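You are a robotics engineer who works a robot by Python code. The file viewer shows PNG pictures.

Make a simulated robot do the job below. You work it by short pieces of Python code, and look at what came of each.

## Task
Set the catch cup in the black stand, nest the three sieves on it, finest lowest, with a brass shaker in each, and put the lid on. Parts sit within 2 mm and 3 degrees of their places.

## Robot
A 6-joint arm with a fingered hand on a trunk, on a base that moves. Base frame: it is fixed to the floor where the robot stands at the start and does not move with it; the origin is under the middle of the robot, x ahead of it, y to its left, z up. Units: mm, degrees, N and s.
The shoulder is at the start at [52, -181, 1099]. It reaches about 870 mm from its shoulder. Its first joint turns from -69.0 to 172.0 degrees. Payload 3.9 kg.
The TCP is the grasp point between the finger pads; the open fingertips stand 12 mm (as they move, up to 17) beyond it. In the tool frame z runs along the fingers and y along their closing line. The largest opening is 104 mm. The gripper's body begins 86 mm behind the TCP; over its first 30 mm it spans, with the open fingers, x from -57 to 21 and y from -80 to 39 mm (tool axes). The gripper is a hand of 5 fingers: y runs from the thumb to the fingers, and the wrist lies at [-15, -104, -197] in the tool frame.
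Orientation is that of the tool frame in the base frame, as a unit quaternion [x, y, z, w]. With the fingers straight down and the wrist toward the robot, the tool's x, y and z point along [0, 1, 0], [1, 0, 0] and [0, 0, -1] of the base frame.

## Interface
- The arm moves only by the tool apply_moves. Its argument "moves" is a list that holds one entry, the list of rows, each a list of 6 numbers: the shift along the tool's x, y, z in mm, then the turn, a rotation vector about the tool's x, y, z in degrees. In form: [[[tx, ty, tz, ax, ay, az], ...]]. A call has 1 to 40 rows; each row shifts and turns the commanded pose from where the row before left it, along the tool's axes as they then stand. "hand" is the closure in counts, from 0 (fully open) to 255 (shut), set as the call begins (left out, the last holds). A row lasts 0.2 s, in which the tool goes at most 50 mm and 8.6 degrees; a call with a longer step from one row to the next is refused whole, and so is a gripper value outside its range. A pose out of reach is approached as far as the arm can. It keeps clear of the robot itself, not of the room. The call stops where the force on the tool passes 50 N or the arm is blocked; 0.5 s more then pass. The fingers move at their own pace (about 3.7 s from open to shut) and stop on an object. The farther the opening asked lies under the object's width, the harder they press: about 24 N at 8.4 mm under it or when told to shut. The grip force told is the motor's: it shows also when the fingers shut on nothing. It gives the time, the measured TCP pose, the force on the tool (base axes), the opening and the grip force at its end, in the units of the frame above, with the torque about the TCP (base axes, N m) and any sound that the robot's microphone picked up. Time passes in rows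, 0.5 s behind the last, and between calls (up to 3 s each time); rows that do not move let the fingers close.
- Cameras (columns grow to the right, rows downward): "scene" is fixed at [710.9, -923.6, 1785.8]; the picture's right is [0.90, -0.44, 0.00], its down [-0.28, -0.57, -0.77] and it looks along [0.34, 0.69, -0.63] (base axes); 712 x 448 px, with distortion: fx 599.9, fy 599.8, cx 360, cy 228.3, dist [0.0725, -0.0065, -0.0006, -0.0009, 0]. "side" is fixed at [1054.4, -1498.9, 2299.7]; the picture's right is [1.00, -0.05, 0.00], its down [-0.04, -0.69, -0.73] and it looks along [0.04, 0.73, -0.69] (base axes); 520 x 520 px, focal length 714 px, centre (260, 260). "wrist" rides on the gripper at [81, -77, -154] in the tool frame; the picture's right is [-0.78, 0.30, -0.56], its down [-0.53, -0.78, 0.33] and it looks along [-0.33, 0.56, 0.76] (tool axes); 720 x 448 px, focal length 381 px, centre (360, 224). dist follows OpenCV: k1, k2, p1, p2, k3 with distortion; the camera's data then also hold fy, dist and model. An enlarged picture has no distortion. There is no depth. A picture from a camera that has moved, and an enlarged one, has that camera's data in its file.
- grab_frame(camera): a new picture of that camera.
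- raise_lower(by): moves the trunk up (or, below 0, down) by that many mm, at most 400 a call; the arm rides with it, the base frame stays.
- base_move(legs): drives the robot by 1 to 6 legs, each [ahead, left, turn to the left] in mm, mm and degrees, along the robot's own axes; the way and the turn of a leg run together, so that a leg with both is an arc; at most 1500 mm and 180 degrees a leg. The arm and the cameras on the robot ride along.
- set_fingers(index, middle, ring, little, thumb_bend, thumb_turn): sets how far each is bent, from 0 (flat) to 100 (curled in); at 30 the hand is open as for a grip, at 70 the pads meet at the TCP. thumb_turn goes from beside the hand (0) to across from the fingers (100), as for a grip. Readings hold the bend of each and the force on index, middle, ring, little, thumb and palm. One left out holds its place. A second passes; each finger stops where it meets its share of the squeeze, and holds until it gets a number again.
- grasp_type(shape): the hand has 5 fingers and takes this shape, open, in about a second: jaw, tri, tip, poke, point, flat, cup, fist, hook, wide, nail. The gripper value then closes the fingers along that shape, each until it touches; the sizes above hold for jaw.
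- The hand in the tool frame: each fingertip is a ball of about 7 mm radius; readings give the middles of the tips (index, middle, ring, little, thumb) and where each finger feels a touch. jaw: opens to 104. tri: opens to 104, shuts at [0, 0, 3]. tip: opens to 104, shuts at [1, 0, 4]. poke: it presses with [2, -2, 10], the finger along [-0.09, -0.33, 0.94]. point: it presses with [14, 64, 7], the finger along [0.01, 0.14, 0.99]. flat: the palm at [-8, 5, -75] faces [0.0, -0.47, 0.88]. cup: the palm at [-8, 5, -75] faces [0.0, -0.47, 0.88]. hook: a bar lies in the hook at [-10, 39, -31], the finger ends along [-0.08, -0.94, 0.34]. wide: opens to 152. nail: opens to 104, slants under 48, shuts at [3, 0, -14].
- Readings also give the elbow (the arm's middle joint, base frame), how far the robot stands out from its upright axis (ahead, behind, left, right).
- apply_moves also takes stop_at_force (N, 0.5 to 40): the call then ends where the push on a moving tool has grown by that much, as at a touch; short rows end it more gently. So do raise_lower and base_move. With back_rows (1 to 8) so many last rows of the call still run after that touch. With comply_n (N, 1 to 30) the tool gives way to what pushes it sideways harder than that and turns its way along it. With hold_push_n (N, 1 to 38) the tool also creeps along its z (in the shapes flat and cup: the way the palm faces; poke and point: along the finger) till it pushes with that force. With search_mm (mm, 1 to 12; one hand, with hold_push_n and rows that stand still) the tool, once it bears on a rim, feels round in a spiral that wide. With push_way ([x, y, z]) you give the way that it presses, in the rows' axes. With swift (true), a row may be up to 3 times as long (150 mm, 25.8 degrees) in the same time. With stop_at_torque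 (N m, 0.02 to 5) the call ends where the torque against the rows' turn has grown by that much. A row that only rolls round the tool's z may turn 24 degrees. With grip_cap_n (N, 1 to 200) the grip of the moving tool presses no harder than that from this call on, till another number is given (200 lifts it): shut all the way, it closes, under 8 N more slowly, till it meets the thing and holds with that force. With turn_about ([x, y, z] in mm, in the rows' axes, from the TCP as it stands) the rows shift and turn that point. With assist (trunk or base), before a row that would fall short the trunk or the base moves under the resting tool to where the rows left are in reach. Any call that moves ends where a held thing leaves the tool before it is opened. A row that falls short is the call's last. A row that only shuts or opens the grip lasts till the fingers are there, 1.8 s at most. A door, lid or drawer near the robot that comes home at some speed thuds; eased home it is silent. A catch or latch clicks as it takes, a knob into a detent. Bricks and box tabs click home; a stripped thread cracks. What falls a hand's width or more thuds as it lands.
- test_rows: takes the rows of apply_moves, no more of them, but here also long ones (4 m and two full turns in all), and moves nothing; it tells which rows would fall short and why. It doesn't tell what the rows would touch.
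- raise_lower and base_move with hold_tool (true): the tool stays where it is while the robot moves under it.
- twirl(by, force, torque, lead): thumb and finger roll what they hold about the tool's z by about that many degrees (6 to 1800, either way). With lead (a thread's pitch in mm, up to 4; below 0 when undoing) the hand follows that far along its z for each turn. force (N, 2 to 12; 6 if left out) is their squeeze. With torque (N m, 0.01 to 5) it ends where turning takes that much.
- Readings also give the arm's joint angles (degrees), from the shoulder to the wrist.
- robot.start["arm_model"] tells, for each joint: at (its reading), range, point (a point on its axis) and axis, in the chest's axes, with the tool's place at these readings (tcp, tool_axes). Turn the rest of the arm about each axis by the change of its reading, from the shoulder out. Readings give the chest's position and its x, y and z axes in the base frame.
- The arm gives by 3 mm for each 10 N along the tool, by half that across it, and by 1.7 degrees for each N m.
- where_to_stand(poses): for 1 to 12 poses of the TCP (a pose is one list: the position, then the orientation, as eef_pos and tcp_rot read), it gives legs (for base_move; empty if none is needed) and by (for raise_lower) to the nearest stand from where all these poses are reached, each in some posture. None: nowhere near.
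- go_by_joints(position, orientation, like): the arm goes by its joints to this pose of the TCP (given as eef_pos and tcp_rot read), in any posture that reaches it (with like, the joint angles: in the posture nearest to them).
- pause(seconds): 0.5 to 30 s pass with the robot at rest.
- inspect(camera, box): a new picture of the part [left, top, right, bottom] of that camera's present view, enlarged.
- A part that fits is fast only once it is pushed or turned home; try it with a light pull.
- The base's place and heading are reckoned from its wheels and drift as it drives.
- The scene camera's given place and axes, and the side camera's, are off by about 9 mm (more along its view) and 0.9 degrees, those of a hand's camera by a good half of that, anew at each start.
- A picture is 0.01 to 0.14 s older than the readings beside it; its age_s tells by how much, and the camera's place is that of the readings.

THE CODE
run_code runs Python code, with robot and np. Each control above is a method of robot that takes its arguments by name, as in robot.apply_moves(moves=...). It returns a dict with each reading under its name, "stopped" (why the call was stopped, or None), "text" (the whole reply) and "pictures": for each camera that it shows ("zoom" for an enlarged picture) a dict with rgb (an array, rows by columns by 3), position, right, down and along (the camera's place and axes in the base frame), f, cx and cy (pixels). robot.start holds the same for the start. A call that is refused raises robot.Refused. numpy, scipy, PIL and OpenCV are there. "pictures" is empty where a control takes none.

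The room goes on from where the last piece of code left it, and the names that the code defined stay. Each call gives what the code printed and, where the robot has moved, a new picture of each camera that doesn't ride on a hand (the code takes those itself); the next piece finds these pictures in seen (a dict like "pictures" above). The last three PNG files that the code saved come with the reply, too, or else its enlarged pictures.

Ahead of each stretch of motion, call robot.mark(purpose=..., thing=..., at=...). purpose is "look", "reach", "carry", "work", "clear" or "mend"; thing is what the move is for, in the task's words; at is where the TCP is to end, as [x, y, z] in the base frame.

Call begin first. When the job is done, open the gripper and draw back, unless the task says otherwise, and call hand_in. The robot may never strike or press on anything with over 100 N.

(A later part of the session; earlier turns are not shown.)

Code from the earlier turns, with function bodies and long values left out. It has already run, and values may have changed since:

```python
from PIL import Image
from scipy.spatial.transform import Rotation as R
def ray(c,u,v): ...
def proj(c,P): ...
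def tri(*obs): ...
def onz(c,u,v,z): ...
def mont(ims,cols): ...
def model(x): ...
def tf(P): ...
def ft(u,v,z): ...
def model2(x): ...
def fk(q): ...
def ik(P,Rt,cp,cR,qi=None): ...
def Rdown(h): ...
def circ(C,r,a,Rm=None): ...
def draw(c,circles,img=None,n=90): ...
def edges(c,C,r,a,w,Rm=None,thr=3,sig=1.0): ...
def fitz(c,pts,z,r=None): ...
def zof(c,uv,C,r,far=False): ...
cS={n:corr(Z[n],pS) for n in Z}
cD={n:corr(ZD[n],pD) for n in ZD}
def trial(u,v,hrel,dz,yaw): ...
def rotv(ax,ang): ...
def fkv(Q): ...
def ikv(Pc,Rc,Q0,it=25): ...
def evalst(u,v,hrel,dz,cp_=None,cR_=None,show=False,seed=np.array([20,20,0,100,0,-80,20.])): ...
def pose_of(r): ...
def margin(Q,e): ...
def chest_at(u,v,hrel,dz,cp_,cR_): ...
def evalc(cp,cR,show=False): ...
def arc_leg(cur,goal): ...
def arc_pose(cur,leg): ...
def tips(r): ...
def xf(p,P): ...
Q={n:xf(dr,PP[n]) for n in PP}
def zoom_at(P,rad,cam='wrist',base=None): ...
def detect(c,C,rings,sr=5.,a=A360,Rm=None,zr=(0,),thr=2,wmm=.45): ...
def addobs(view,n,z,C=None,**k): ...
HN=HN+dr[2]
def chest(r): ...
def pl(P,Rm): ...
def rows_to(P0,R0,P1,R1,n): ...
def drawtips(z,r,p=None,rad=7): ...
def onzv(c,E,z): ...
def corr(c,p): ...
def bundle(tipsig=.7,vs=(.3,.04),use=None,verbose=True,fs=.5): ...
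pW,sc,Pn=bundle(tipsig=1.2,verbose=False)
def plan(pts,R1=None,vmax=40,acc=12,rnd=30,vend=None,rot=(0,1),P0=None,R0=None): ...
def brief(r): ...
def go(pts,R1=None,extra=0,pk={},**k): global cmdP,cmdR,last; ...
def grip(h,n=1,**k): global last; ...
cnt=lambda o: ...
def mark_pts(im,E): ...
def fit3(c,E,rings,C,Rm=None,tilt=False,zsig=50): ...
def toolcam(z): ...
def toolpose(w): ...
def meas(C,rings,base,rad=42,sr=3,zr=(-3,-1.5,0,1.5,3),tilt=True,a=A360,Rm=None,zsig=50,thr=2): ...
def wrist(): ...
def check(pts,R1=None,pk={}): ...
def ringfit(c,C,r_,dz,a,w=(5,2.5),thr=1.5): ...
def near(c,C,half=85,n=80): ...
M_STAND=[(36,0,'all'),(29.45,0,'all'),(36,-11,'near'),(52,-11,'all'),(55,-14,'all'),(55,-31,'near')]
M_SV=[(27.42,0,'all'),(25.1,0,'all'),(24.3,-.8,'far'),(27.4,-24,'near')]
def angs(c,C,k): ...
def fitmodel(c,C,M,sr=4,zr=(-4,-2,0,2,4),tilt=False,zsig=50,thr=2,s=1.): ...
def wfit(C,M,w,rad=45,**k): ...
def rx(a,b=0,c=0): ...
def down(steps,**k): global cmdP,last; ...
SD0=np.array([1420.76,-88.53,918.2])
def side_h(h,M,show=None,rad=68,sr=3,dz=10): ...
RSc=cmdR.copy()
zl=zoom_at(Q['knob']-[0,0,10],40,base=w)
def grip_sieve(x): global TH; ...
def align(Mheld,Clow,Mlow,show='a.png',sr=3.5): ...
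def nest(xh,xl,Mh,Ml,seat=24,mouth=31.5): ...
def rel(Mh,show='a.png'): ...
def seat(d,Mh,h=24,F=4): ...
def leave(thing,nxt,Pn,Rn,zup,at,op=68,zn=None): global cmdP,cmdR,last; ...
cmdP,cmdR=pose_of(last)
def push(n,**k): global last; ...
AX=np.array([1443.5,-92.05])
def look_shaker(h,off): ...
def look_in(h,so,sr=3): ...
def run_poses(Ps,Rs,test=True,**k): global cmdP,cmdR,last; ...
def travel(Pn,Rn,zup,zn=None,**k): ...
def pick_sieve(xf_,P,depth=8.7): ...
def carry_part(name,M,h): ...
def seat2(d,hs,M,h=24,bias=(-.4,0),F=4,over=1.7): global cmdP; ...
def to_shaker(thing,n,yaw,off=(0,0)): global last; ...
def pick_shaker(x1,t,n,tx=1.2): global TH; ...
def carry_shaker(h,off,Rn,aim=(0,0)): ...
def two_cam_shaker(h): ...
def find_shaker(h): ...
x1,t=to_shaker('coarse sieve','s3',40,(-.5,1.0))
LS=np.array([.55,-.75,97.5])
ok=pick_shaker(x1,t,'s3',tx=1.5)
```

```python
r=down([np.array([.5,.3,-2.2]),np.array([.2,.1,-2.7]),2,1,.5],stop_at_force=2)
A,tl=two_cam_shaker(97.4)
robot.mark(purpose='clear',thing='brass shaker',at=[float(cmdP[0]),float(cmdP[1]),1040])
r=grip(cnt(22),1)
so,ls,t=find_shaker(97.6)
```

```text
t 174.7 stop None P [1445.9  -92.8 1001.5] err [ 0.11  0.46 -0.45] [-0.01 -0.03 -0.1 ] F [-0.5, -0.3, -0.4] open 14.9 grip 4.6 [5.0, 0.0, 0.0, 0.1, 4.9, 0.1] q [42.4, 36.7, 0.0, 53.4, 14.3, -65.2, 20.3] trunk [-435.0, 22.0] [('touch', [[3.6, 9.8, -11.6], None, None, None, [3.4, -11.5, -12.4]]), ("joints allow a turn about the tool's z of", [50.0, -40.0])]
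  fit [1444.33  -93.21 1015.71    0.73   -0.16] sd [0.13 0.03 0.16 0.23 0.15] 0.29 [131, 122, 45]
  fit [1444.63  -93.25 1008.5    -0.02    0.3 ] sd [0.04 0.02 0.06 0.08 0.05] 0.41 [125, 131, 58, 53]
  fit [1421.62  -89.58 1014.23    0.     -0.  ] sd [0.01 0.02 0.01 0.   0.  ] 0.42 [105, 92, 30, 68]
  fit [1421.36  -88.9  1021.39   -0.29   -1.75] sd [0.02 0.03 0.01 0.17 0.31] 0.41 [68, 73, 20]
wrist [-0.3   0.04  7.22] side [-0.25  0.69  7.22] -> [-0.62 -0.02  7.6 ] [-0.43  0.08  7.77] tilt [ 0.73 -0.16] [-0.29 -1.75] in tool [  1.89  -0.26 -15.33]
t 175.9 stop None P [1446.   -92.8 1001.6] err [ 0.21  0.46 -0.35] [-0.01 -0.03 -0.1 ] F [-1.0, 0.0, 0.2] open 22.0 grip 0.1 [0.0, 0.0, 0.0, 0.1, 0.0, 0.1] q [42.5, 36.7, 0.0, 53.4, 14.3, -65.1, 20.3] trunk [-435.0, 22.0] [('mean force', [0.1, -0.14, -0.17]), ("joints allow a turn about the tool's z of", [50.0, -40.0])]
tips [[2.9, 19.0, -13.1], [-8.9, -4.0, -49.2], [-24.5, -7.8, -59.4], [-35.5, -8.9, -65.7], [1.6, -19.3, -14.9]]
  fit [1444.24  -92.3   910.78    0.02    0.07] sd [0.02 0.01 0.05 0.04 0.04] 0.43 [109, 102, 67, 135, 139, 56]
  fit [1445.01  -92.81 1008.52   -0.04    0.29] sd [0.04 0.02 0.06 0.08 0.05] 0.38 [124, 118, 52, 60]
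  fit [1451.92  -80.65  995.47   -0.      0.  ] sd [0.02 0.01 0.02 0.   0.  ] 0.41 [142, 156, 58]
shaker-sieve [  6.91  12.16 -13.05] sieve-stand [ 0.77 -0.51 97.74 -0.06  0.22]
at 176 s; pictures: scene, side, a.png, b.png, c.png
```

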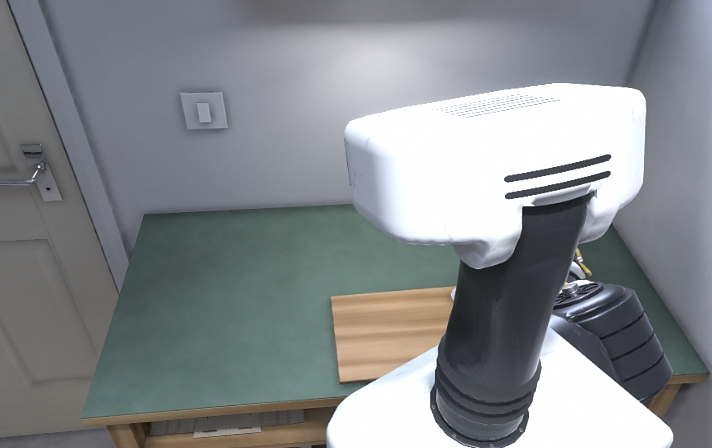

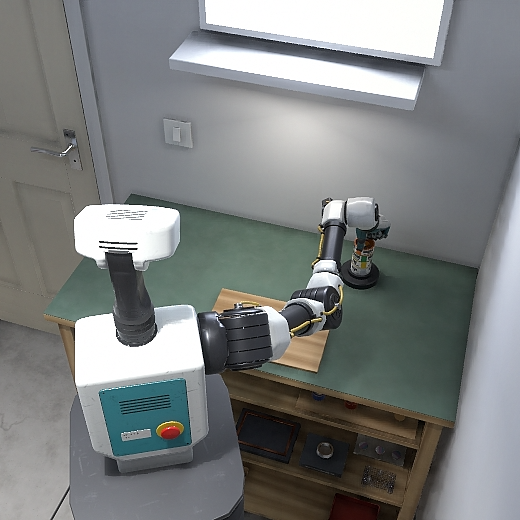

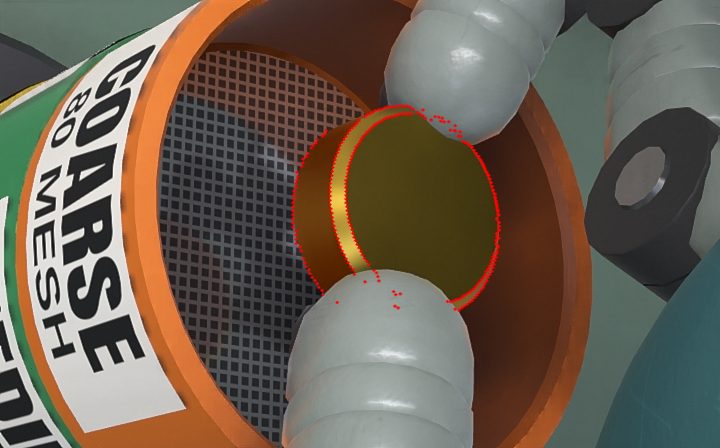

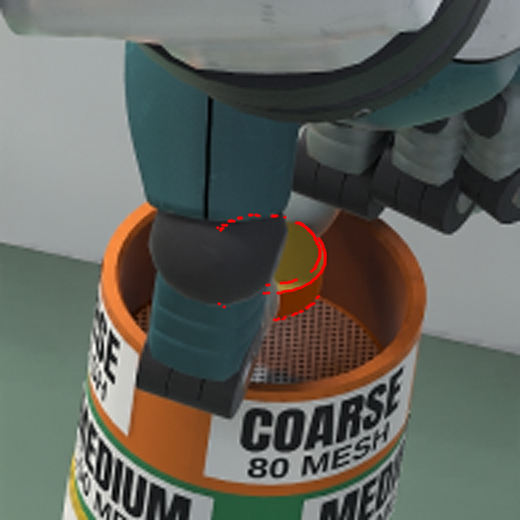

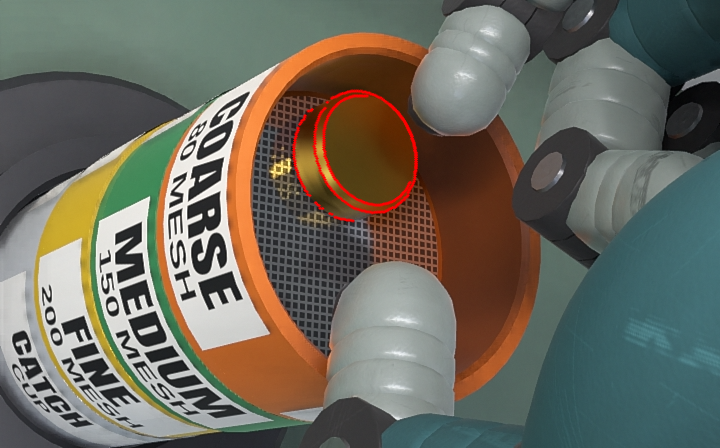

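```python
LS=ls[:3].copy()
disc=cmdP+cmdR@t
TI=np.array([1.5,58,3.5]);u_=so[:2]/np.linalg.norm(so[:2])
Rp=RSc@R.from_rotvec(np.radians([-20,0,0])).as_matrix()
Pe=np.r_[disc[:2]-u_*1,disc[2]+7+18]-Rp@TI
robot.mark(purpose='mend',thing='brass shaker',at=[float(a) for a in Pe-[0,0,18]])
r=down([-3,-6,-5])
P0=cmdP.copy();R0=cmdR.copy();Ps=[];Rs=[];tip0=P0+R0@TI;tip1=Pe+Rp@TI
sm=lambda x:(lambda c:c*c*(3-2*c))(np.clip(x,0,1))
for k in range(1,17):
    f=k/16;Rn=R0@R.from_rotvec(np.radians([-20*sm((f-.4)/.55),0,0])).as_matrix()
    tp=tip0+(tip1-tip0)*sm(f/.75);tp[2]=tip0[2]+(tip1[2]+14-tip0[2])*sm(f/.3)-14*sm((f-.6)/.4)
    Ps.append(tp-Rn@TI);Rs.append(Rn)
    op=min(104,22+28*.2*k);th_=Ps[-1]+Rn@[0,-(op/2+8),3 if op>40 else -14]
    print(k,'thumb r,z over rim',np.linalg.norm(th_[:2]-AX).round(0),(th_[2]-8-disc[2]-13).round(0),end=' | ')
r=run_poses(Ps,Rs,hand=0);print(r['fingertips'])
so,ls,t=look_in(97.6,so)
TI=(np.array(r['fingertips'][0])+TI)/2;print('disc top rel. to tip centre',cmdR@(t-TI))
```

```text
t 177.0 stop None P [1446.8  -93.5 1015.7] err [ 1.01 -0.24 -0.25] [-0.01 -0.03 -0.1 ] F [0.3, 0.5, -0.1] open 22.1 grip 0.0 [0.1, 0.1, 0.0, 0.0, 0.1, 0.1] q [43.3, 37.3, 0.0, 54.5, 14.6, -67.0, 20.0] trunk [-435.0, 22.0] [("joints allow a turn about the tool's z of", [50.0, -40.0])]
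1 thumb r,z over rim 23.0 15.0 | 2 thumb r,z over rim 28.0 21.0 | 3 thumb r,z over rim 34.0 28.0 | 4 thumb r,z over rim 42.0 16.0 | 5 thumb r,z over rim 50.0 18.0 | 6 thumb r,z over rim 58.0 18.0 | 7 thumb r,z over rim 66.0 17.0 | 8 thumb r,z over rim 74.0 15.0 | 9 thumb r,z over rim 81.0 10.0 | 10 thumb r,z over rim 87.0 4.0 | 11 thumb r,z over rim 91.0 -4.0 | 12 thumb r,z over rim 94.0 -13.0 | 13 thumb r,z over rim 95.0 -23.0 | 14 thumb r,z over rim 96.0 -31.0 | 15 thumb r,z over rim 97.0 -36.0 | 16 thumb r,z over rim 97.0 -37.0 | every row is in reach
t 181.3 stop None P [1422.5 -127.8 1005.9] err [0.12 0.55 1.37] [-0.03  0.12 -0.11] F [0.2, 0.1, 0.2] open 96.0 grip 0.2 [0.1, 0.0, 0.0, 0.1, 0.0, 0.0] q [12.9, 41.6, 0.0, 83.7, 2.7, -53.0, 46.5] trunk [-435.0, 22.0] [("joints allow a turn about the tool's z of", [110.0, -100.0])]
[[-0.3, 57.4, 3.3], [-9.1, -3.4, -47.3], [-24.7, -7.2, -56.2], [-35.8, -8.5, -61.7], [-0.6, -60.5, 1.2]]
  fit [1443.69  -91.88  912.04    0.11    0.1 ] sd [0.03 0.02 0.05 0.03 0.03] 0.45 [100, 96, 67, 126, 121, 61]
  fit [1444.33  -92.8  1009.68    0.14    0.24] sd [0.06 0.04 0.04 0.03 0.03] 0.46 [150, 147, 70, 69]
  fit [1451.23  -80.54  996.62   -0.      0.  ] sd [0.03 0.02 0.02 0.   0.  ] 0.34 [148, 130]
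shaker-sieve [  6.9   12.26 -13.05] sieve-stand [ 0.64 -0.92 97.64  0.04  0.14] shaker in tool [ 1.82 49.71 27.78]
disc top rel. to tip centre [ -0.53   1.56 -25.63]
at 183 s; pictures: scene, side, a.png
```

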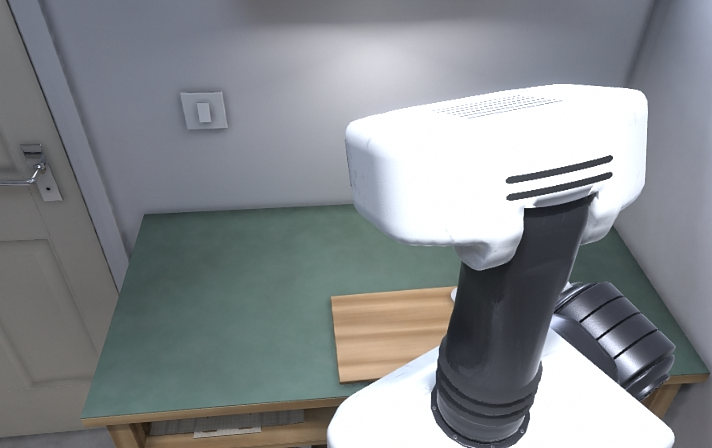

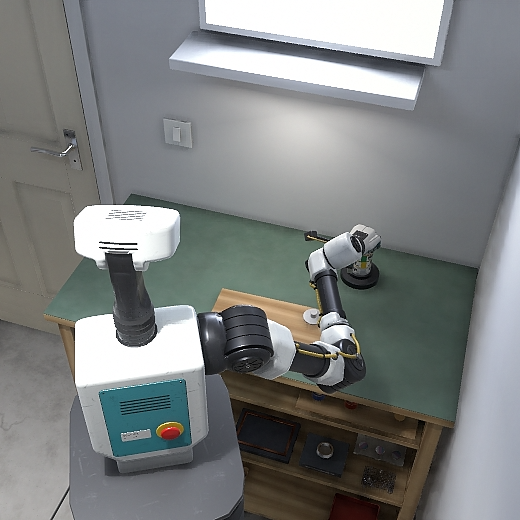

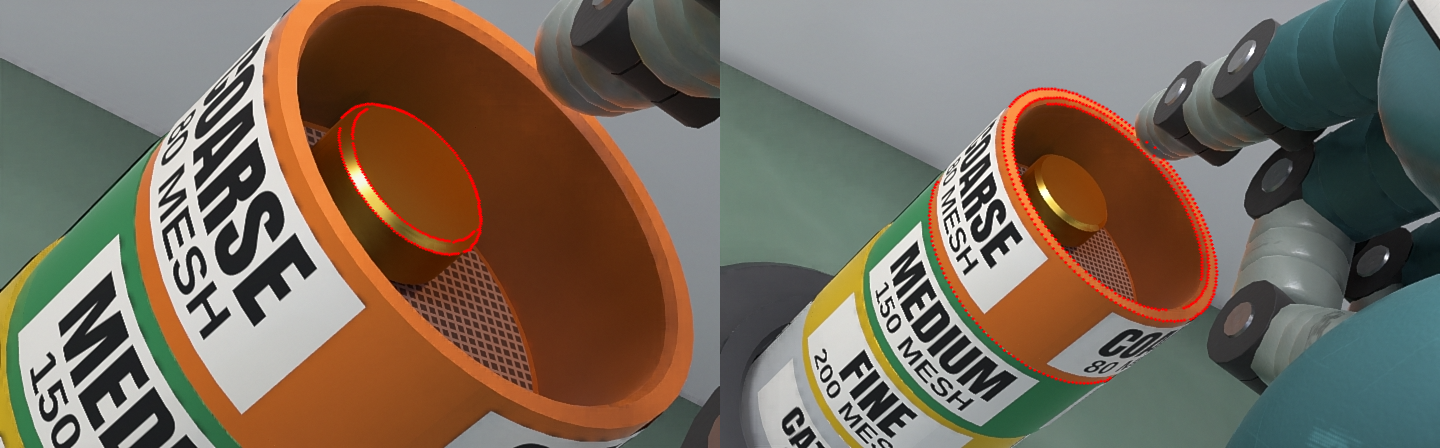

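```python
w=wrist();z=zoom_at(np.array([1443.69,-91.88,912.05])+[.5,-.3,87.6],45,base=w);tc=toolcam(z)
ok=True
for uv,xp in (((518,320),-2),((558,172),-2),((460,104),8)):
    o,dd=ray(tc,*uv);J=o+dd*(xp-o[0])/dd[0];q_=cmdR@(J-TI);print(J,'back',round(-q_@RSc[:,1],1),'up',round(q_[2],1))
    if xp<0: ok&=np.hypot(-q_@RSc[:,1]-42,q_[2]-8)>9.5
v=cmdR@(t-TI);print(ok)
if ok:
    sh=v[:2]+u_*.7
    r=down([np.r_[sh*.5,-3],np.r_[sh*.5,-4.5],4.5,3.5,2,1.2,.8,.6,.4,0,0],stop_at_force=2)
    so,ls,t=look_in(97.6,so,sr=2);print('disc top rel. to tip centre',cmdR@(t-TI))
```

```text
[ -2.     3.38 -32.99] back 63.5 up 15.1
[ -2.    30.75 -34.13] back 38.2 up 25.7
[  8.    47.53 -15.16] back 15.9 up 13.9
True
t 187.5 stop None P [1421.6 -126.9  983.6] err [-0.6  -0.72 -0.43] [-0.03  0.12 -0.11] F [0.8, -0.8, 0.8] open 96.3 grip 0.0 [0.3, 0.0, 0.0, 0.1, 0.1, 0.0] q [13.4, 39.4, 0.0, 80.2, 0.5, -49.9, 46.5] trunk [-435.0, 22.0] [('mean force', [0.07, 0.07, 0.24]), ('touch', [[0.0, 54.5, 9.3], None, None, None, None]), ("joints allow a turn about the tool's z of", [100.0, -100.0])]
  fit [1444.1   -91.91  910.46    0.11    0.16] sd [0.03 0.02 0.05 0.03 0.03] 0.46 [93, 81, 67, 121, 124, 60]
  fit [1444.73  -92.68 1007.97    0.04    0.28] sd [0.07 0.05 0.04 0.03 0.03] 0.48 [116, 113, 36, 68]
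  fit [1451.49  -80.65  994.92    0.      0.  ] sd [0.04 0.02 0.02 0.   0.  ] 0.4 [136, 135]
shaker-sieve [  6.76  12.03 -13.05] sieve-stand [ 0.63 -0.76 97.51 -0.07  0.12] shaker in tool [ 0.03 55.03  7.3 ]
disc top rel. to tip centre [-0.15 -1.26 -4.59]
at 189 s; pictures: scene, side, a.png
```

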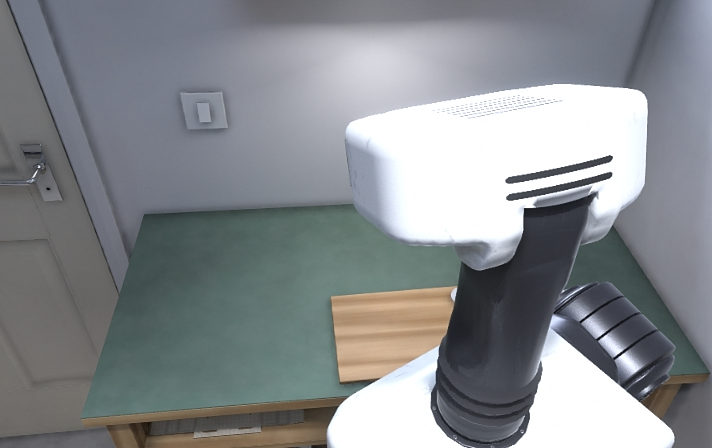

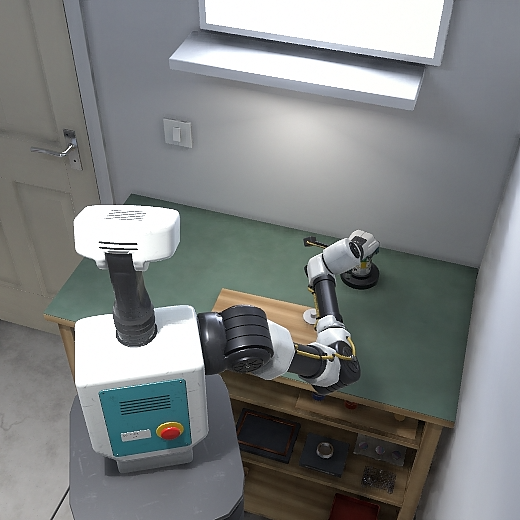

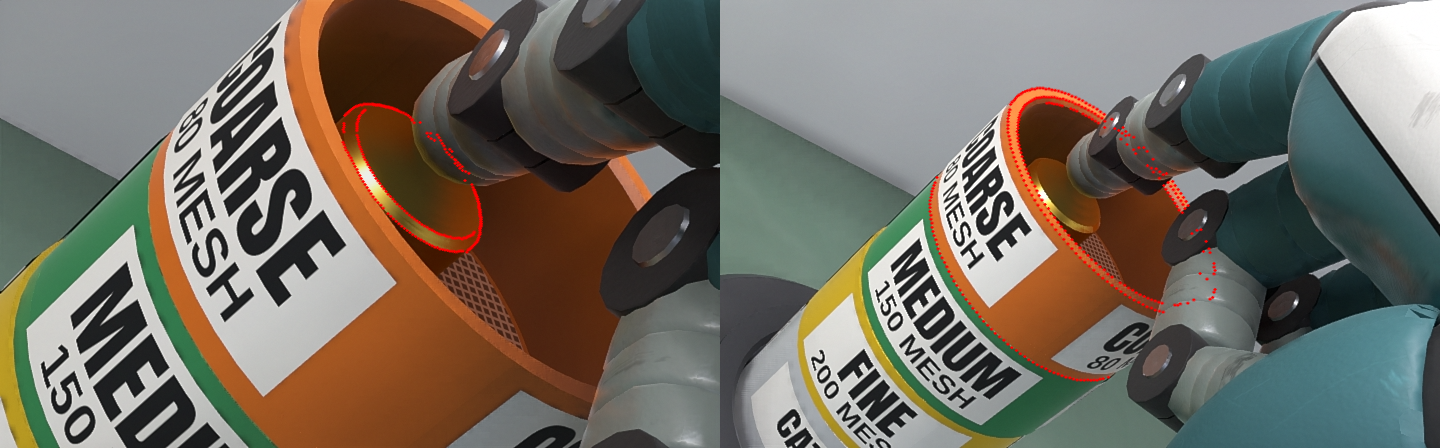

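```python
def drag(dd,n,pre=.5):
    pw=[float(a) for a in cmdR.T@[0,0,-1]]
    r=down(([pre,0] if pre else [])+[np.r_[dd/n,0]]*n,hold_push_n=1,push_way=pw);print(r['fingertips'][0])
    cmdP[2]=r['eef_pos'][2]
    return r
r=drag(-u_*10,8)
so,ls,t=look_in(97.6,np.r_[u_*7,0],sr=6);print('disc top rel. to tip centre',cmdR@(t-TI))
```

```text
t 191.1 stop None P [1416.3 -135.3  982.5] err [-0.96 -0.43 -1.03] [ 0.07 -0.01 -0.26] F [0.5, 0.1, 1.6] open 96.7 grip 0.0 [1.5, 0.0, 0.0, 0.0, 0.0, 0.0] q [10.7, 40.2, 0.0, 82.9, 0.1, -50.5, 48.6] trunk [-435.0, 22.0] [('touch', [[0.2, 54.9, 7.6], None, None, None, None]), ("joints allow a turn about the tool's z of", [110.0, -110.0])]
[-0.3, 57.4, 3.3]
  fit [1442.51  -91.92  911.21    0.2     0.22] sd [0.03 0.02 0.04 0.03 0.03] 0.45 [86, 86, 67, 127, 121, 66]
  fit [1444.74  -93.78 1007.95   -0.02    0.26] sd [0.06 0.05 0.04 0.03 0.03] 0.47 [107, 111, 42, 69]
  fit [1449.22  -87.22  994.9    -0.      0.  ] sd [0.04 0.03 0.02 0.   0.  ] 0.43 [105, 72]
shaker-sieve [  4.47   6.56 -13.05] sieve-stand [ 2.24 -1.86 96.74 -0.22  0.04] shaker in tool [-2.07 59.36  9.11]
disc top rel. to tip centre [ 4.16  1.55 -4.77]
at 191 s; pictures: scene, side, a.png
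```

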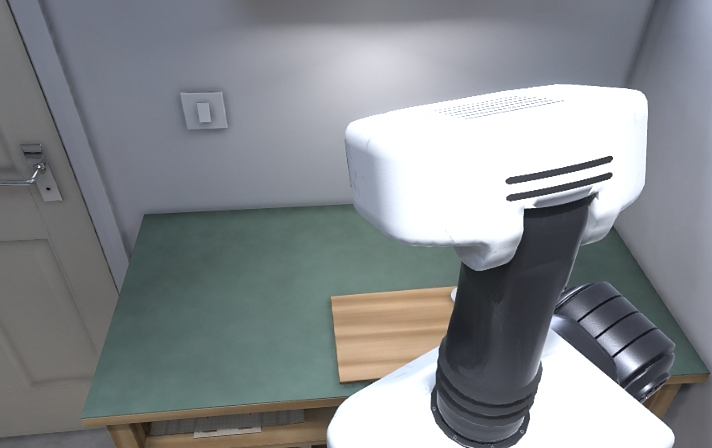

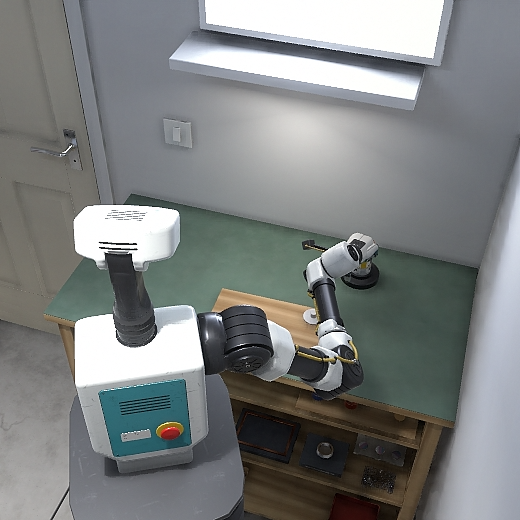

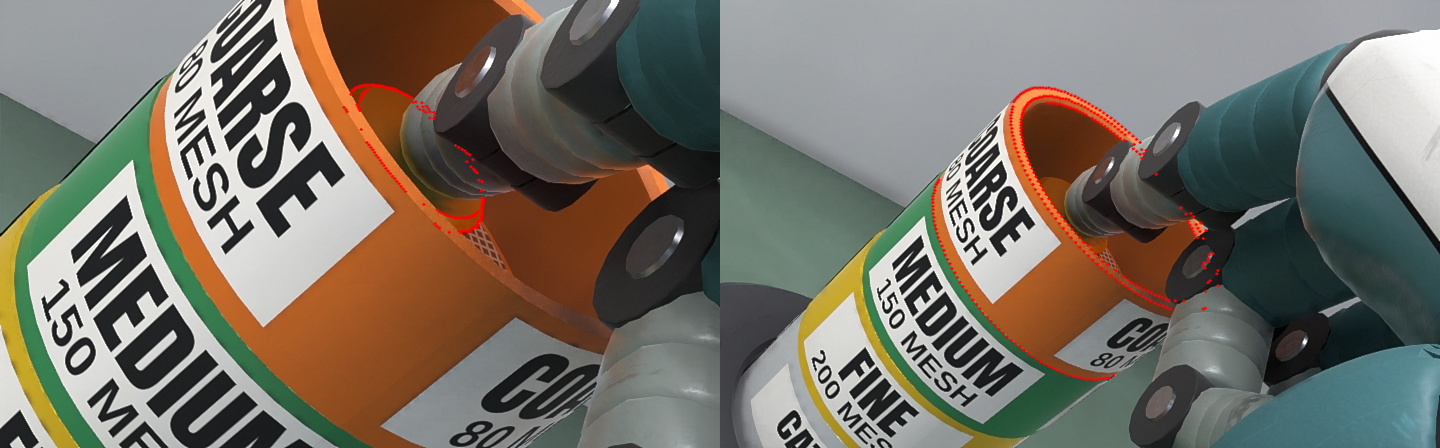

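```python
def wfit(C,M,w,rad=45,**k):
    z=zoom_at(np.array(C)-[0,0,10],rad,base=w)
    if np.linalg.norm(z['position']-w['position'])>.01: print('   (pose differs)',z['position']-w['position'])
    z=dict(z)
    for a in ('position','right','down','along'): z[a]=w[a]
    return fitmodel(corr(z,pW),C,M,**k)+(z,)
so,ls,t=look_in(97.6,so,sr=3);print('disc top rel. to tip centre',cmdR@(t-TI))
zd=zoom_at(SD0+[0,0,40],85,cam='side');Image.fromarray(zd['rgb']).save('b.png')
```

```text
fit [1443.89  -92.71  910.57    0.06    0.19] sd [0.03 0.02 0.05 0.03 0.03] 0.46 [94, 90, 66, 120, 120, 60]
  fit [1444.75  -93.76 1007.93    0.02    0.3 ] sd [0.06 0.04 0.04 0.03 0.03] 0.45 [111, 112, 38, 70]
  fit [1449.22  -87.21  994.88    0.      0.  ] sd [0.04 0.03 0.02 0.   0.  ] 0.48 [106, 81]
shaker-sieve [  4.47   6.55 -13.05] sieve-stand [ 0.86 -1.05 97.36 -0.04  0.11] shaker in tool [-0.2  59.72  7.53]
disc top rel. to tip centre [ 2.48  2.38 -3.17]
at 191 s; pictures: a.png, b.png
```

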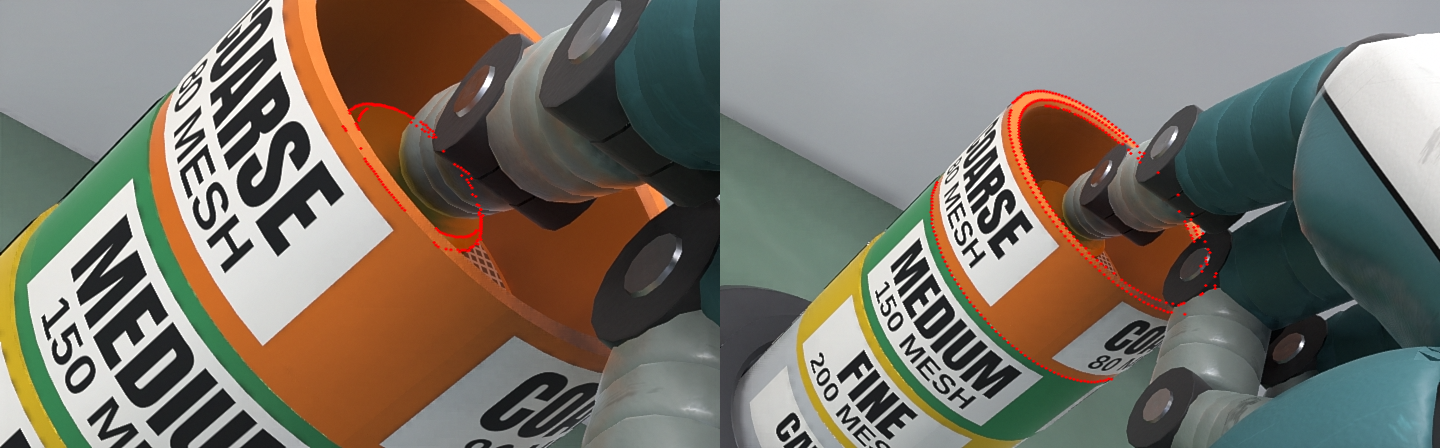

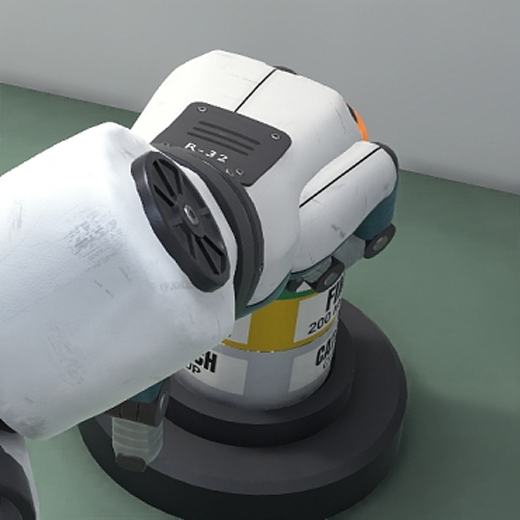

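```python
v=cmdR@(t-TI);u_=so[:2]/np.linalg.norm(so[:2]);sh=v[:2]+u_*7
r=down([np.r_[0,0,2.5],np.r_[sh*.2,1.5],np.r_[sh*.35,0],np.r_[sh*.3,0],np.r_[sh*.15,-1.5],1.3,.7,0],stop_at_force=2.5)
so,ls,t=look_in(97.6,so,sr=2);print('disc top rel. to tip centre',cmdR@(t-TI))
goal_=-ls[:2]*.5;dd=goal_-so[:2]
if not r['stopped']:
    r=drag(dd*1.15,7,pre=.3 if r['finger forces'][0]<.6 else 0)
    so,ls,t=look_in(97.6,so*.3,sr=3.5);print('disc top rel. to tip centre',cmdR@(t-TI))
```

```text
t 193.3 stop None P [1423.3 -126.   984.3] err [-0.38  0.71  1.3 ] [ 0.07 -0.01 -0.26] F [-0.2, 1.1, 1.8] open 96.0 grip 0.2 [1.5, 0.0, 0.1, 0.1, 0.0, 0.0] q [13.0, 39.7, 0.0, 80.2, 0.6, -49.5, 46.8] trunk [-435.0, 22.0] [('touch', [[0.3, 54.6, 8.4], None, None, None, None]), ("joints allow a turn about the tool's z of", [100.0, -100.0])]
  fit [1443.24  -91.44  911.34    0.23    0.11] sd [0.03 0.02 0.04 0.03 0.03] 0.45 [89, 85, 68, 124, 128, 63]
   (pose differs) [ 1.3 -0.9 -1. ]
  fit [1443.83  -92.07 1010.04    0.26    0.18] sd [0.06 0.04 0.04 0.03 0.03] 0.46 [110, 111, 35, 69]
   (pose differs) [ 1.3 -0.9 -1. ]
  fit [1449.51  -84.37  996.99    0.      0.  ] sd [0.04 0.03 0.02 0.   0.  ] 0.46 [141, 109]
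shaker-sieve [  5.68   7.7  -13.05] sieve-stand [ 0.59 -0.63 98.7   0.03  0.07] shaker in tool [ 0.36 52.16  4.59]
disc top rel. to tip centre [-2.39 -4.14 -3.05]
t 195.7 stop None P [1415.7 -136.6  982.1] err [-1.1  -1.39 -0.9 ] [ 0.32  0.02 -0.12] F [-0.3, 1.2, 2.1] open 96.9 grip 0.1 [2.6, 0.0, 0.1, 0.0, 0.0, 0.1] q [10.6, 40.0, 0.0, 83.1, -0.3, -50.4, 48.9] trunk [-435.0, 22.0] [('touch', [[-0.3, 55.9, 7.8], None, None, None, None]), ("joints allow a turn about the tool's z of", [110.0, -110.0])]
[0.0, 57.5, 2.7]
  fit [1443.07  -91.36  911.35    0.1     0.14] sd [0.03 0.02 0.04 0.03 0.03] 0.46 [90, 76, 68, 118, 116, 68]
   (pose differs) [-0.1 -0.1 -0.3]
  fit [1443.39  -92.73 1009.14    0.16    0.25] sd [0.06 0.04 0.04 0.03 0.03] 0.46 [110, 112, 36, 68]
   (pose differs) [-0.1 -0.1 -0.3]
  fit [1445.13  -90.72  996.09   -0.      0.  ] sd [0.05 0.04 0.02 0.   0.  ] 0.66 [59, 55]
shaker-sieve [  1.74   2.01 -13.05] sieve-stand [ 0.32 -1.37 97.79  0.05  0.11] shaker in tool [-1.04 55.34  5.72]
disc top rel. to tip centre [ 0.61 -2.06 -3.  ]
at 196 s; pictures: scene, side, a.png
```

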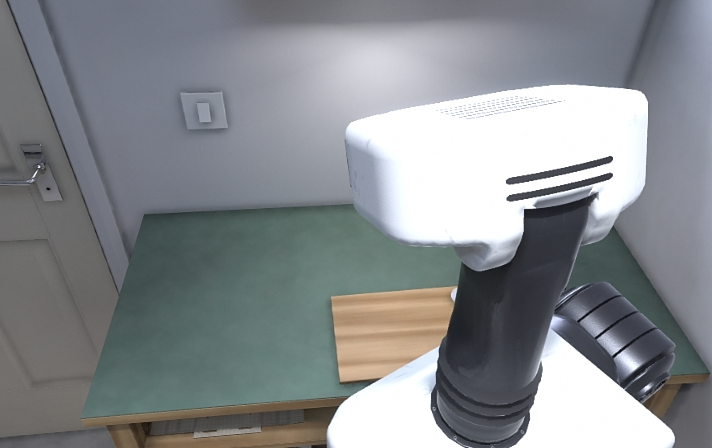

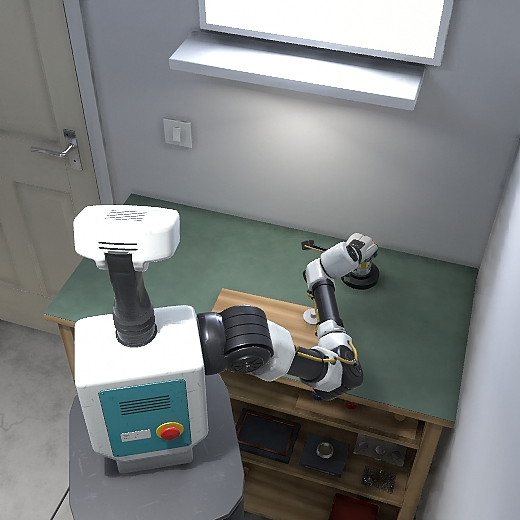

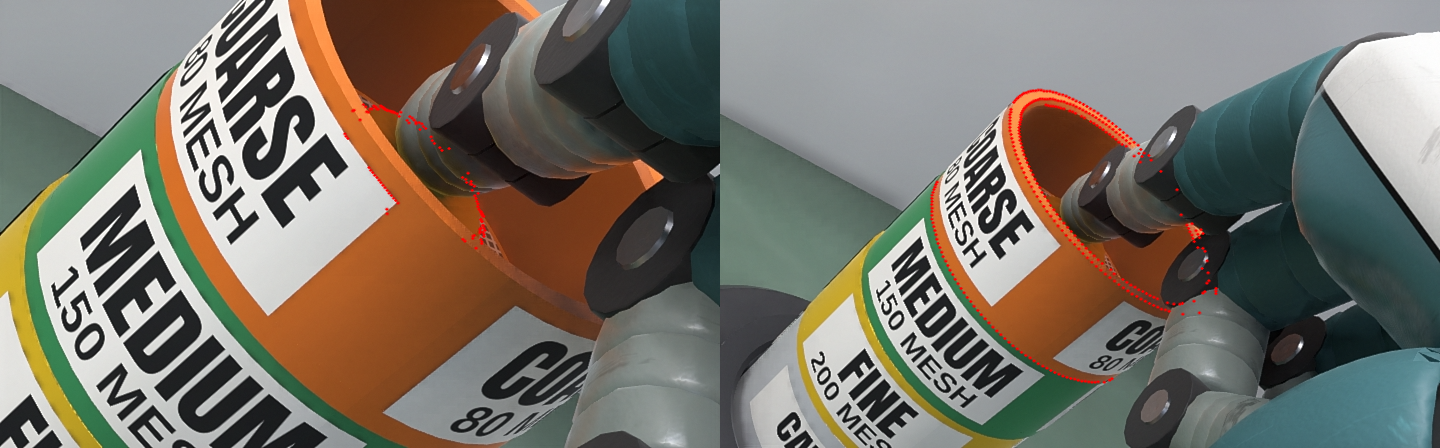

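```python
def look_edge(so,h=97.6):
    w=wrist();w=wrist()
    xs,_,_,_=wfit([1443.5,-91.8,910.9],M_STAND,w,rad=65,sr=3.5,tilt=True)
    xl,_,_,_=wfit(xs[:3]+[.3,-1,h],M_SV,w,rad=45,sr=2,tilt=True,zr=(-1,0,1));print('sieve-stand',xl-xs)
    C=xl[:3]+np.r_[so[:2],-13.05];z=zoom_at(C,13,base=w);c=corr(z,pW)
    im=np.clip(z['rgb'].astype(float)*1.6,0,255).astype(np.uint8)
    Image.fromarray(mont([im,draw(c,[(C,9),(C-[0,0,1],10)],im.copy(),n=40)],2)).save('a.png')
    return c,xl
c,xl=look_edge(so)
```

```text
fit [1442.92  -91.41  911.28    0.09    0.17] sd [0.03 0.02 0.05 0.03 0.03] 0.46 [88, 71, 68, 115, 121, 68]
  fit [1443.18  -93.   1008.67    0.06    0.24] sd [0.06 0.05 0.04 0.03 0.03] 0.45 [104, 111, 35, 67]
sieve-stand [ 0.25 -1.59 97.39 -0.03  0.06]
at 196 s; pictures: a.png
```

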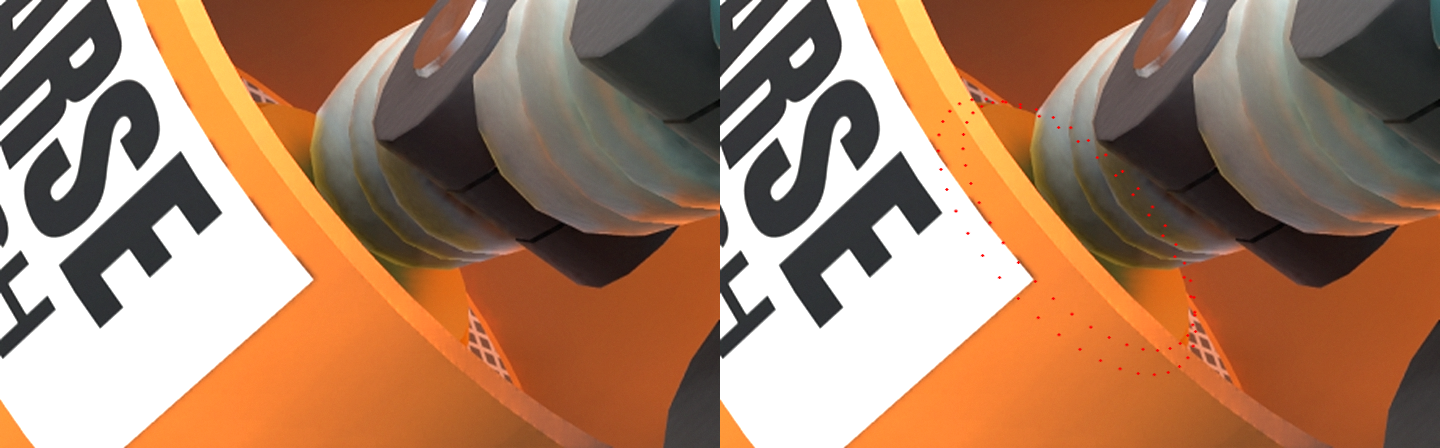

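```python
C,_,e=fitz(c,[(262,104),(280,104),(310,112),(459,271),(467,305),(469,330)],xl[2]-14.05,r=10);so=C-xl[:3];print(so,e)
dd=(np.array([0,.6])-so[:2])*1.3
r=down([np.r_[dd*.3,.3],np.r_[dd*.4,.1],np.r_[dd*.3,0]])
tip0=cmdP+cmdR@TI;Ps=[];Rs=[]
for f,dz in [(0,2),(0,6),(.05,13),(.25,21),(.55,29),(.85,35),(1,38)]:
    Rn=cmdR@R.from_rotvec(np.radians([20*f,0,0])).as_matrix();Ps.append(tip0+[0,0,dz]-Rn@TI);Rs.append(Rn)
robot.mark(purpose='clear',thing='brass shaker',at=[float(a) for a in Ps[-1]])
r=run_poses(Ps,Rs)
wrist()
so,ls,t=look_in(97.6,np.array([0,.6,0]),sr=4)
side_h(96.8,M_SV,'b.png',dz=40,rad=85)
```

```text
[  1.1    1.76 -14.05] 0.19279498165078568
t 197.0 stop None P [1414.4 -136.9  983.5] err [-0.97 -0.19  1.  ] [ 0.18 -0.04 -0.26] F [0.9, 0.0, 2.2] open 96.2 grip 0.0 [2.2, 0.0, 0.1, 0.0, 0.1, 0.0] q [10.3, 40.1, 0.0, 83.6, -0.3, -50.7, 49.0] trunk [-435.0, 22.0] [('touch', [[0.6, 55.0, 8.3], None, None, None, None]), ("joints allow a turn about the tool's z of", [110.0, -110.0])]
every row is in reach
t 198.9 stop None P [1411.6 -139.1 1037.4] err [-2.48 -0.29 -3.02] [-0.12  0.   -0.21] F [0.1, -0.5, 0.0] open 92.9 grip 0.1 [0.1, 0.1, 0.1, 0.0, 0.0, 0.1] q [28.0, 42.9, 0.0, 80.1, 20.1, -78.4, 31.3] trunk [-435.0, 22.0] [("joints allow a turn about the tool's z of", [80.0, -70.0])]
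   (pose differs) [ 0.  -0.1  0. ]
  fit [1444.34  -91.32  909.93   -0.04   -0.03] sd [0.02 0.02 0.06 0.04 0.04] 0.45 [97, 99, 68, 117, 129, 69]
   (pose differs) [-0.2  0.  -0.1]
  fit [1444.13  -92.78 1007.9    -0.11    0.16] sd [0.05 0.02 0.06 0.06 0.05] 0.38 [153, 138, 64, 63]
   (pose differs) [-0.2  0.  -0.2]
  fit [1443.07  -93.62  994.85   -0.      0.  ] sd [0.02 0.01 0.02 0.   0.  ] 0.25 [154, 141]
shaker-sieve [ -1.05  -0.84 -13.05] sieve-stand [-0.22 -1.46 97.97 -0.07  0.19] shaker in tool [-0.8  53.97 42.35]
  fit [1420.63  -88.29  918.2    -0.      0.  ] sd [0.02 0.02 0.01 0.   0.  ] 0.61 [114, 94, 67, 67, 92, 31]
  fit [1421.23  -89.53 1014.23    0.     -0.  ] sd [0.02 0.02 0.01 0.   0.  ] 0.58 [99, 115, 35, 58]
side offset at h 96.8 [ 0.57 -1.27 96.8 ]
at 201 s; pictures: scene, side, a.png, b.png
```

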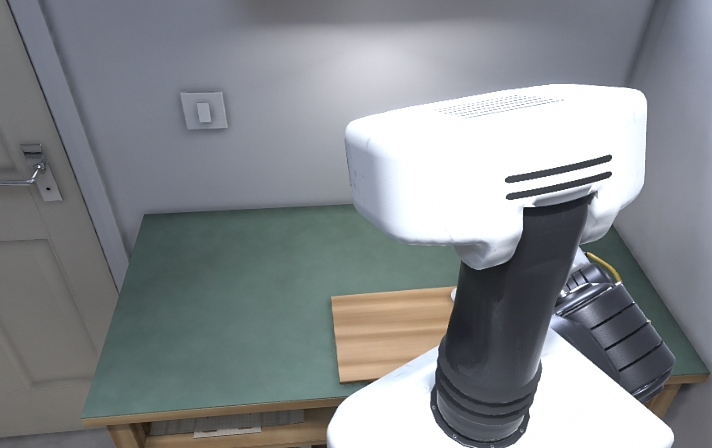

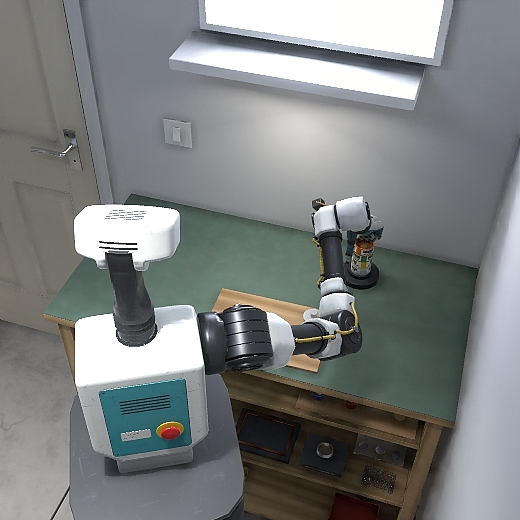

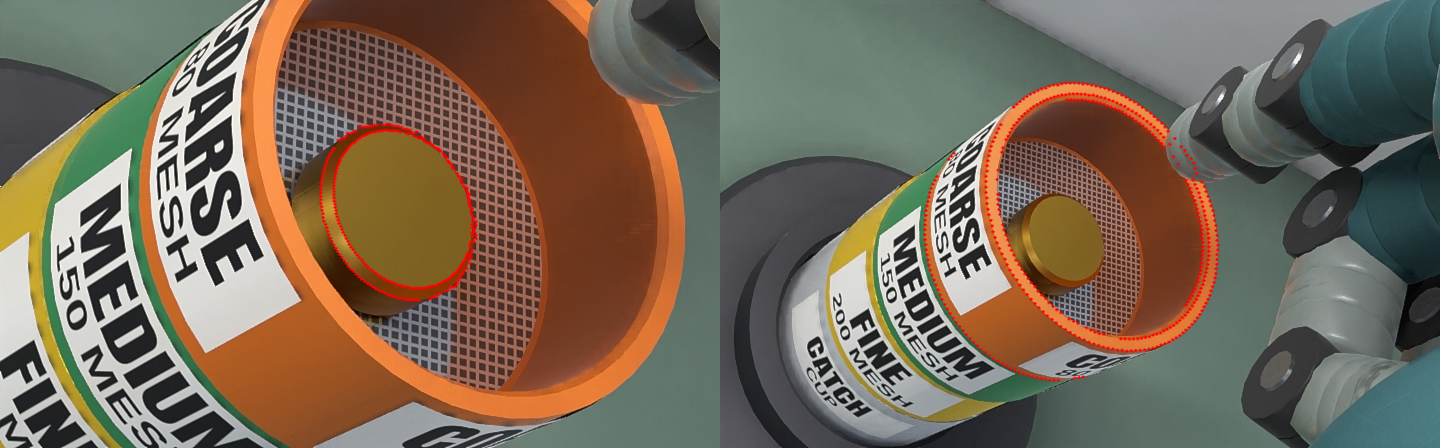

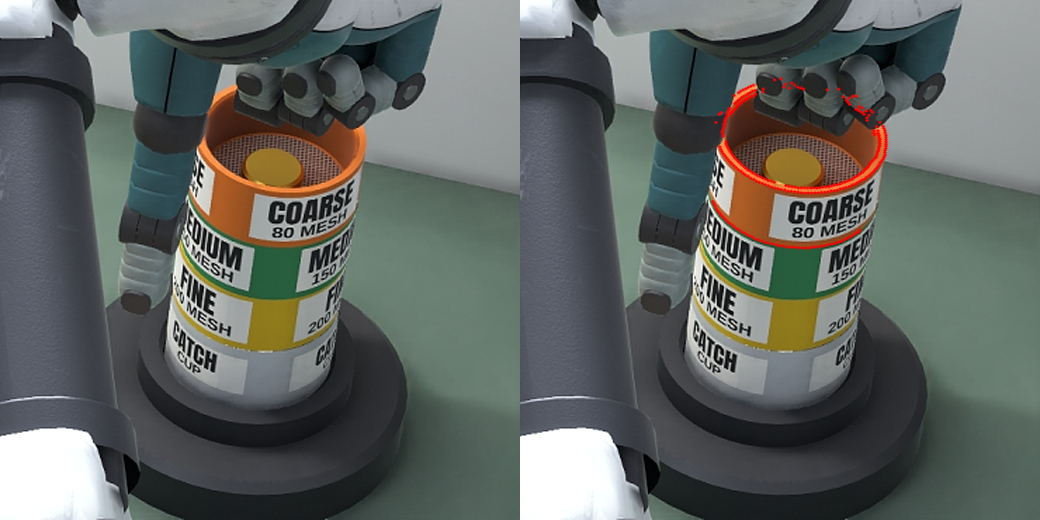

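```python
LS=np.array([.25,-1.4,97.5])
for cc in (cS['lid'],cD['lid']):
    C=np.array([1270.75,-254.1,925.3]);an=near(cc,C,75)
    print([ringfit(cc,C,*k,w=(6,3)) for k in [(26.9,-16.2,an+np.pi),(26.9,-19.6,an),(8,-16,an),(9.0,-.5,an+np.pi),(9.1,-1.6,an)]])
M_LID=[(27.15,-16.3,'far'),(27.15,-19.7,'near'),(8,-16,'near'),(9.1,-1.6,'near')]
xL,im,_=fitmodel(corr(zl,pW),Q['knob'],M_LID,sr=4,zr=(-2,0,2));print(Q['knob'])
Image.fromarray(im).save('c.png')
RL=rx(0,-.1)@Rdown(HN-12);Pl=np.r_[xL[:2],942]
robot.mark(purpose='reach',thing='lid',at=[float(Pl[0]),float(Pl[1]),913])
pts=[np.r_[Pl[:2],990],Pl];pk=dict(rnd=[(60,30)],rot=(.02,.85),vmax=26,acc=6)
if check(pts,RL,pk):
    last=robot.grasp_type(shape='tri')
    r=go(pts,RL,pk=pk,hand=cnt(32),grip_cap_n=10);print(r['fingertips'])
    wrist();w=wrist();P,Rt=toolpose(w)
    xL,im1,E1,z1_=wfit(xL[:3],M_LID,w,tilt=True,sr=4);print('in tool',Rt.T@(xL[:3]-P))
    Image.fromarray(mont([w['rgb'],im1],2)).save('a.png')
    side_h(96.8,M_SV,'b.png',dz=40,rad=85)
```

```text
[(np.float64(26.92), np.float64(-16.9), 80, np.float64(0.05)), (np.float64(27.21), np.float64(-20.62), 80, np.float64(0.08)), (np.float64(7.73), np.float64(-16.79), 76, np.float64(0.07)), (np.float64(8.61), np.float64(-1.0), 53, np.float64(0.09)), (np.float64(8.79), np.float64(-1.66), 80, np.float64(0.07))]
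[(np.float64(26.52), np.float64(-16.3), 74, np.float64(0.11)), (np.float64(26.72), np.float64(-21.14), 74, np.float64(0.09)), (np.float64(8.12), np.float64(-16.3), 77, np.float64(0.1)), (np.float64(7.77), np.float64(0.39), 46, np.float64(0.16)), (np.float64(8.28), np.float64(-1.83), 70, np.float64(0.13))]
  fit [1287.4  -257.25  921.14    0.     -0.  ] sd [0.18 0.11 0.24 0.   0.  ] 0.43 [0, 57, 68, 36]
[1290.38 -257.04  915.97]
13 rows; margin [18. 18. 18. 17. 17. 17. 17. 18. 19. 21. 21. 22. 22.] max dq 5.6 every row is in reach
t 205.0 stop None P [1287.2 -257.2  941.2] err [-0.2   0.05 -0.8 ] [-0.03 -0.01 -0.02] F [-0.3, -0.3, -0.6] open 30.3 grip 0.1 [0.0, 0.0, 0.0, 0.0, 0.1, 0.1] q [-3.2, 34.8, 0.0, 111.1, 6.2, -81.5, 52.6] trunk [-435.0, 22.0] [("joints allow a turn about the tool's z of", [70.0, -140.0])]
[[8.8, 23.1, 3.9], [-9.5, 23.3, 3.9], [-24.7, -7.2, -56.2], [-36.3, -7.9, -60.9], [0.3, -23.9, 3.1]]
  fit [1288.91 -255.02  917.44   -1.09    1.01] sd [0.09 0.04 0.16 0.11 0.08] 0.39 [52, 53, 70, 53]
in tool [-0.49  3.93 21.91]
  fit [1420.72  -88.29  918.2    -0.      0.  ] sd [0.01 0.02 0.01 0.   0.  ] 0.61 [121, 91, 68, 117, 129, 45]
  fit [1421.24  -89.47 1014.23    0.     -0.  ] sd [0.01 0.02 0.01 0.   0.  ] 0.57 [157, 151, 70, 59]
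side offset at h 96.8 [ 0.49 -1.21 96.8 ]
at 205 s; pictures: scene, side, c.png, a.png, b.png
```

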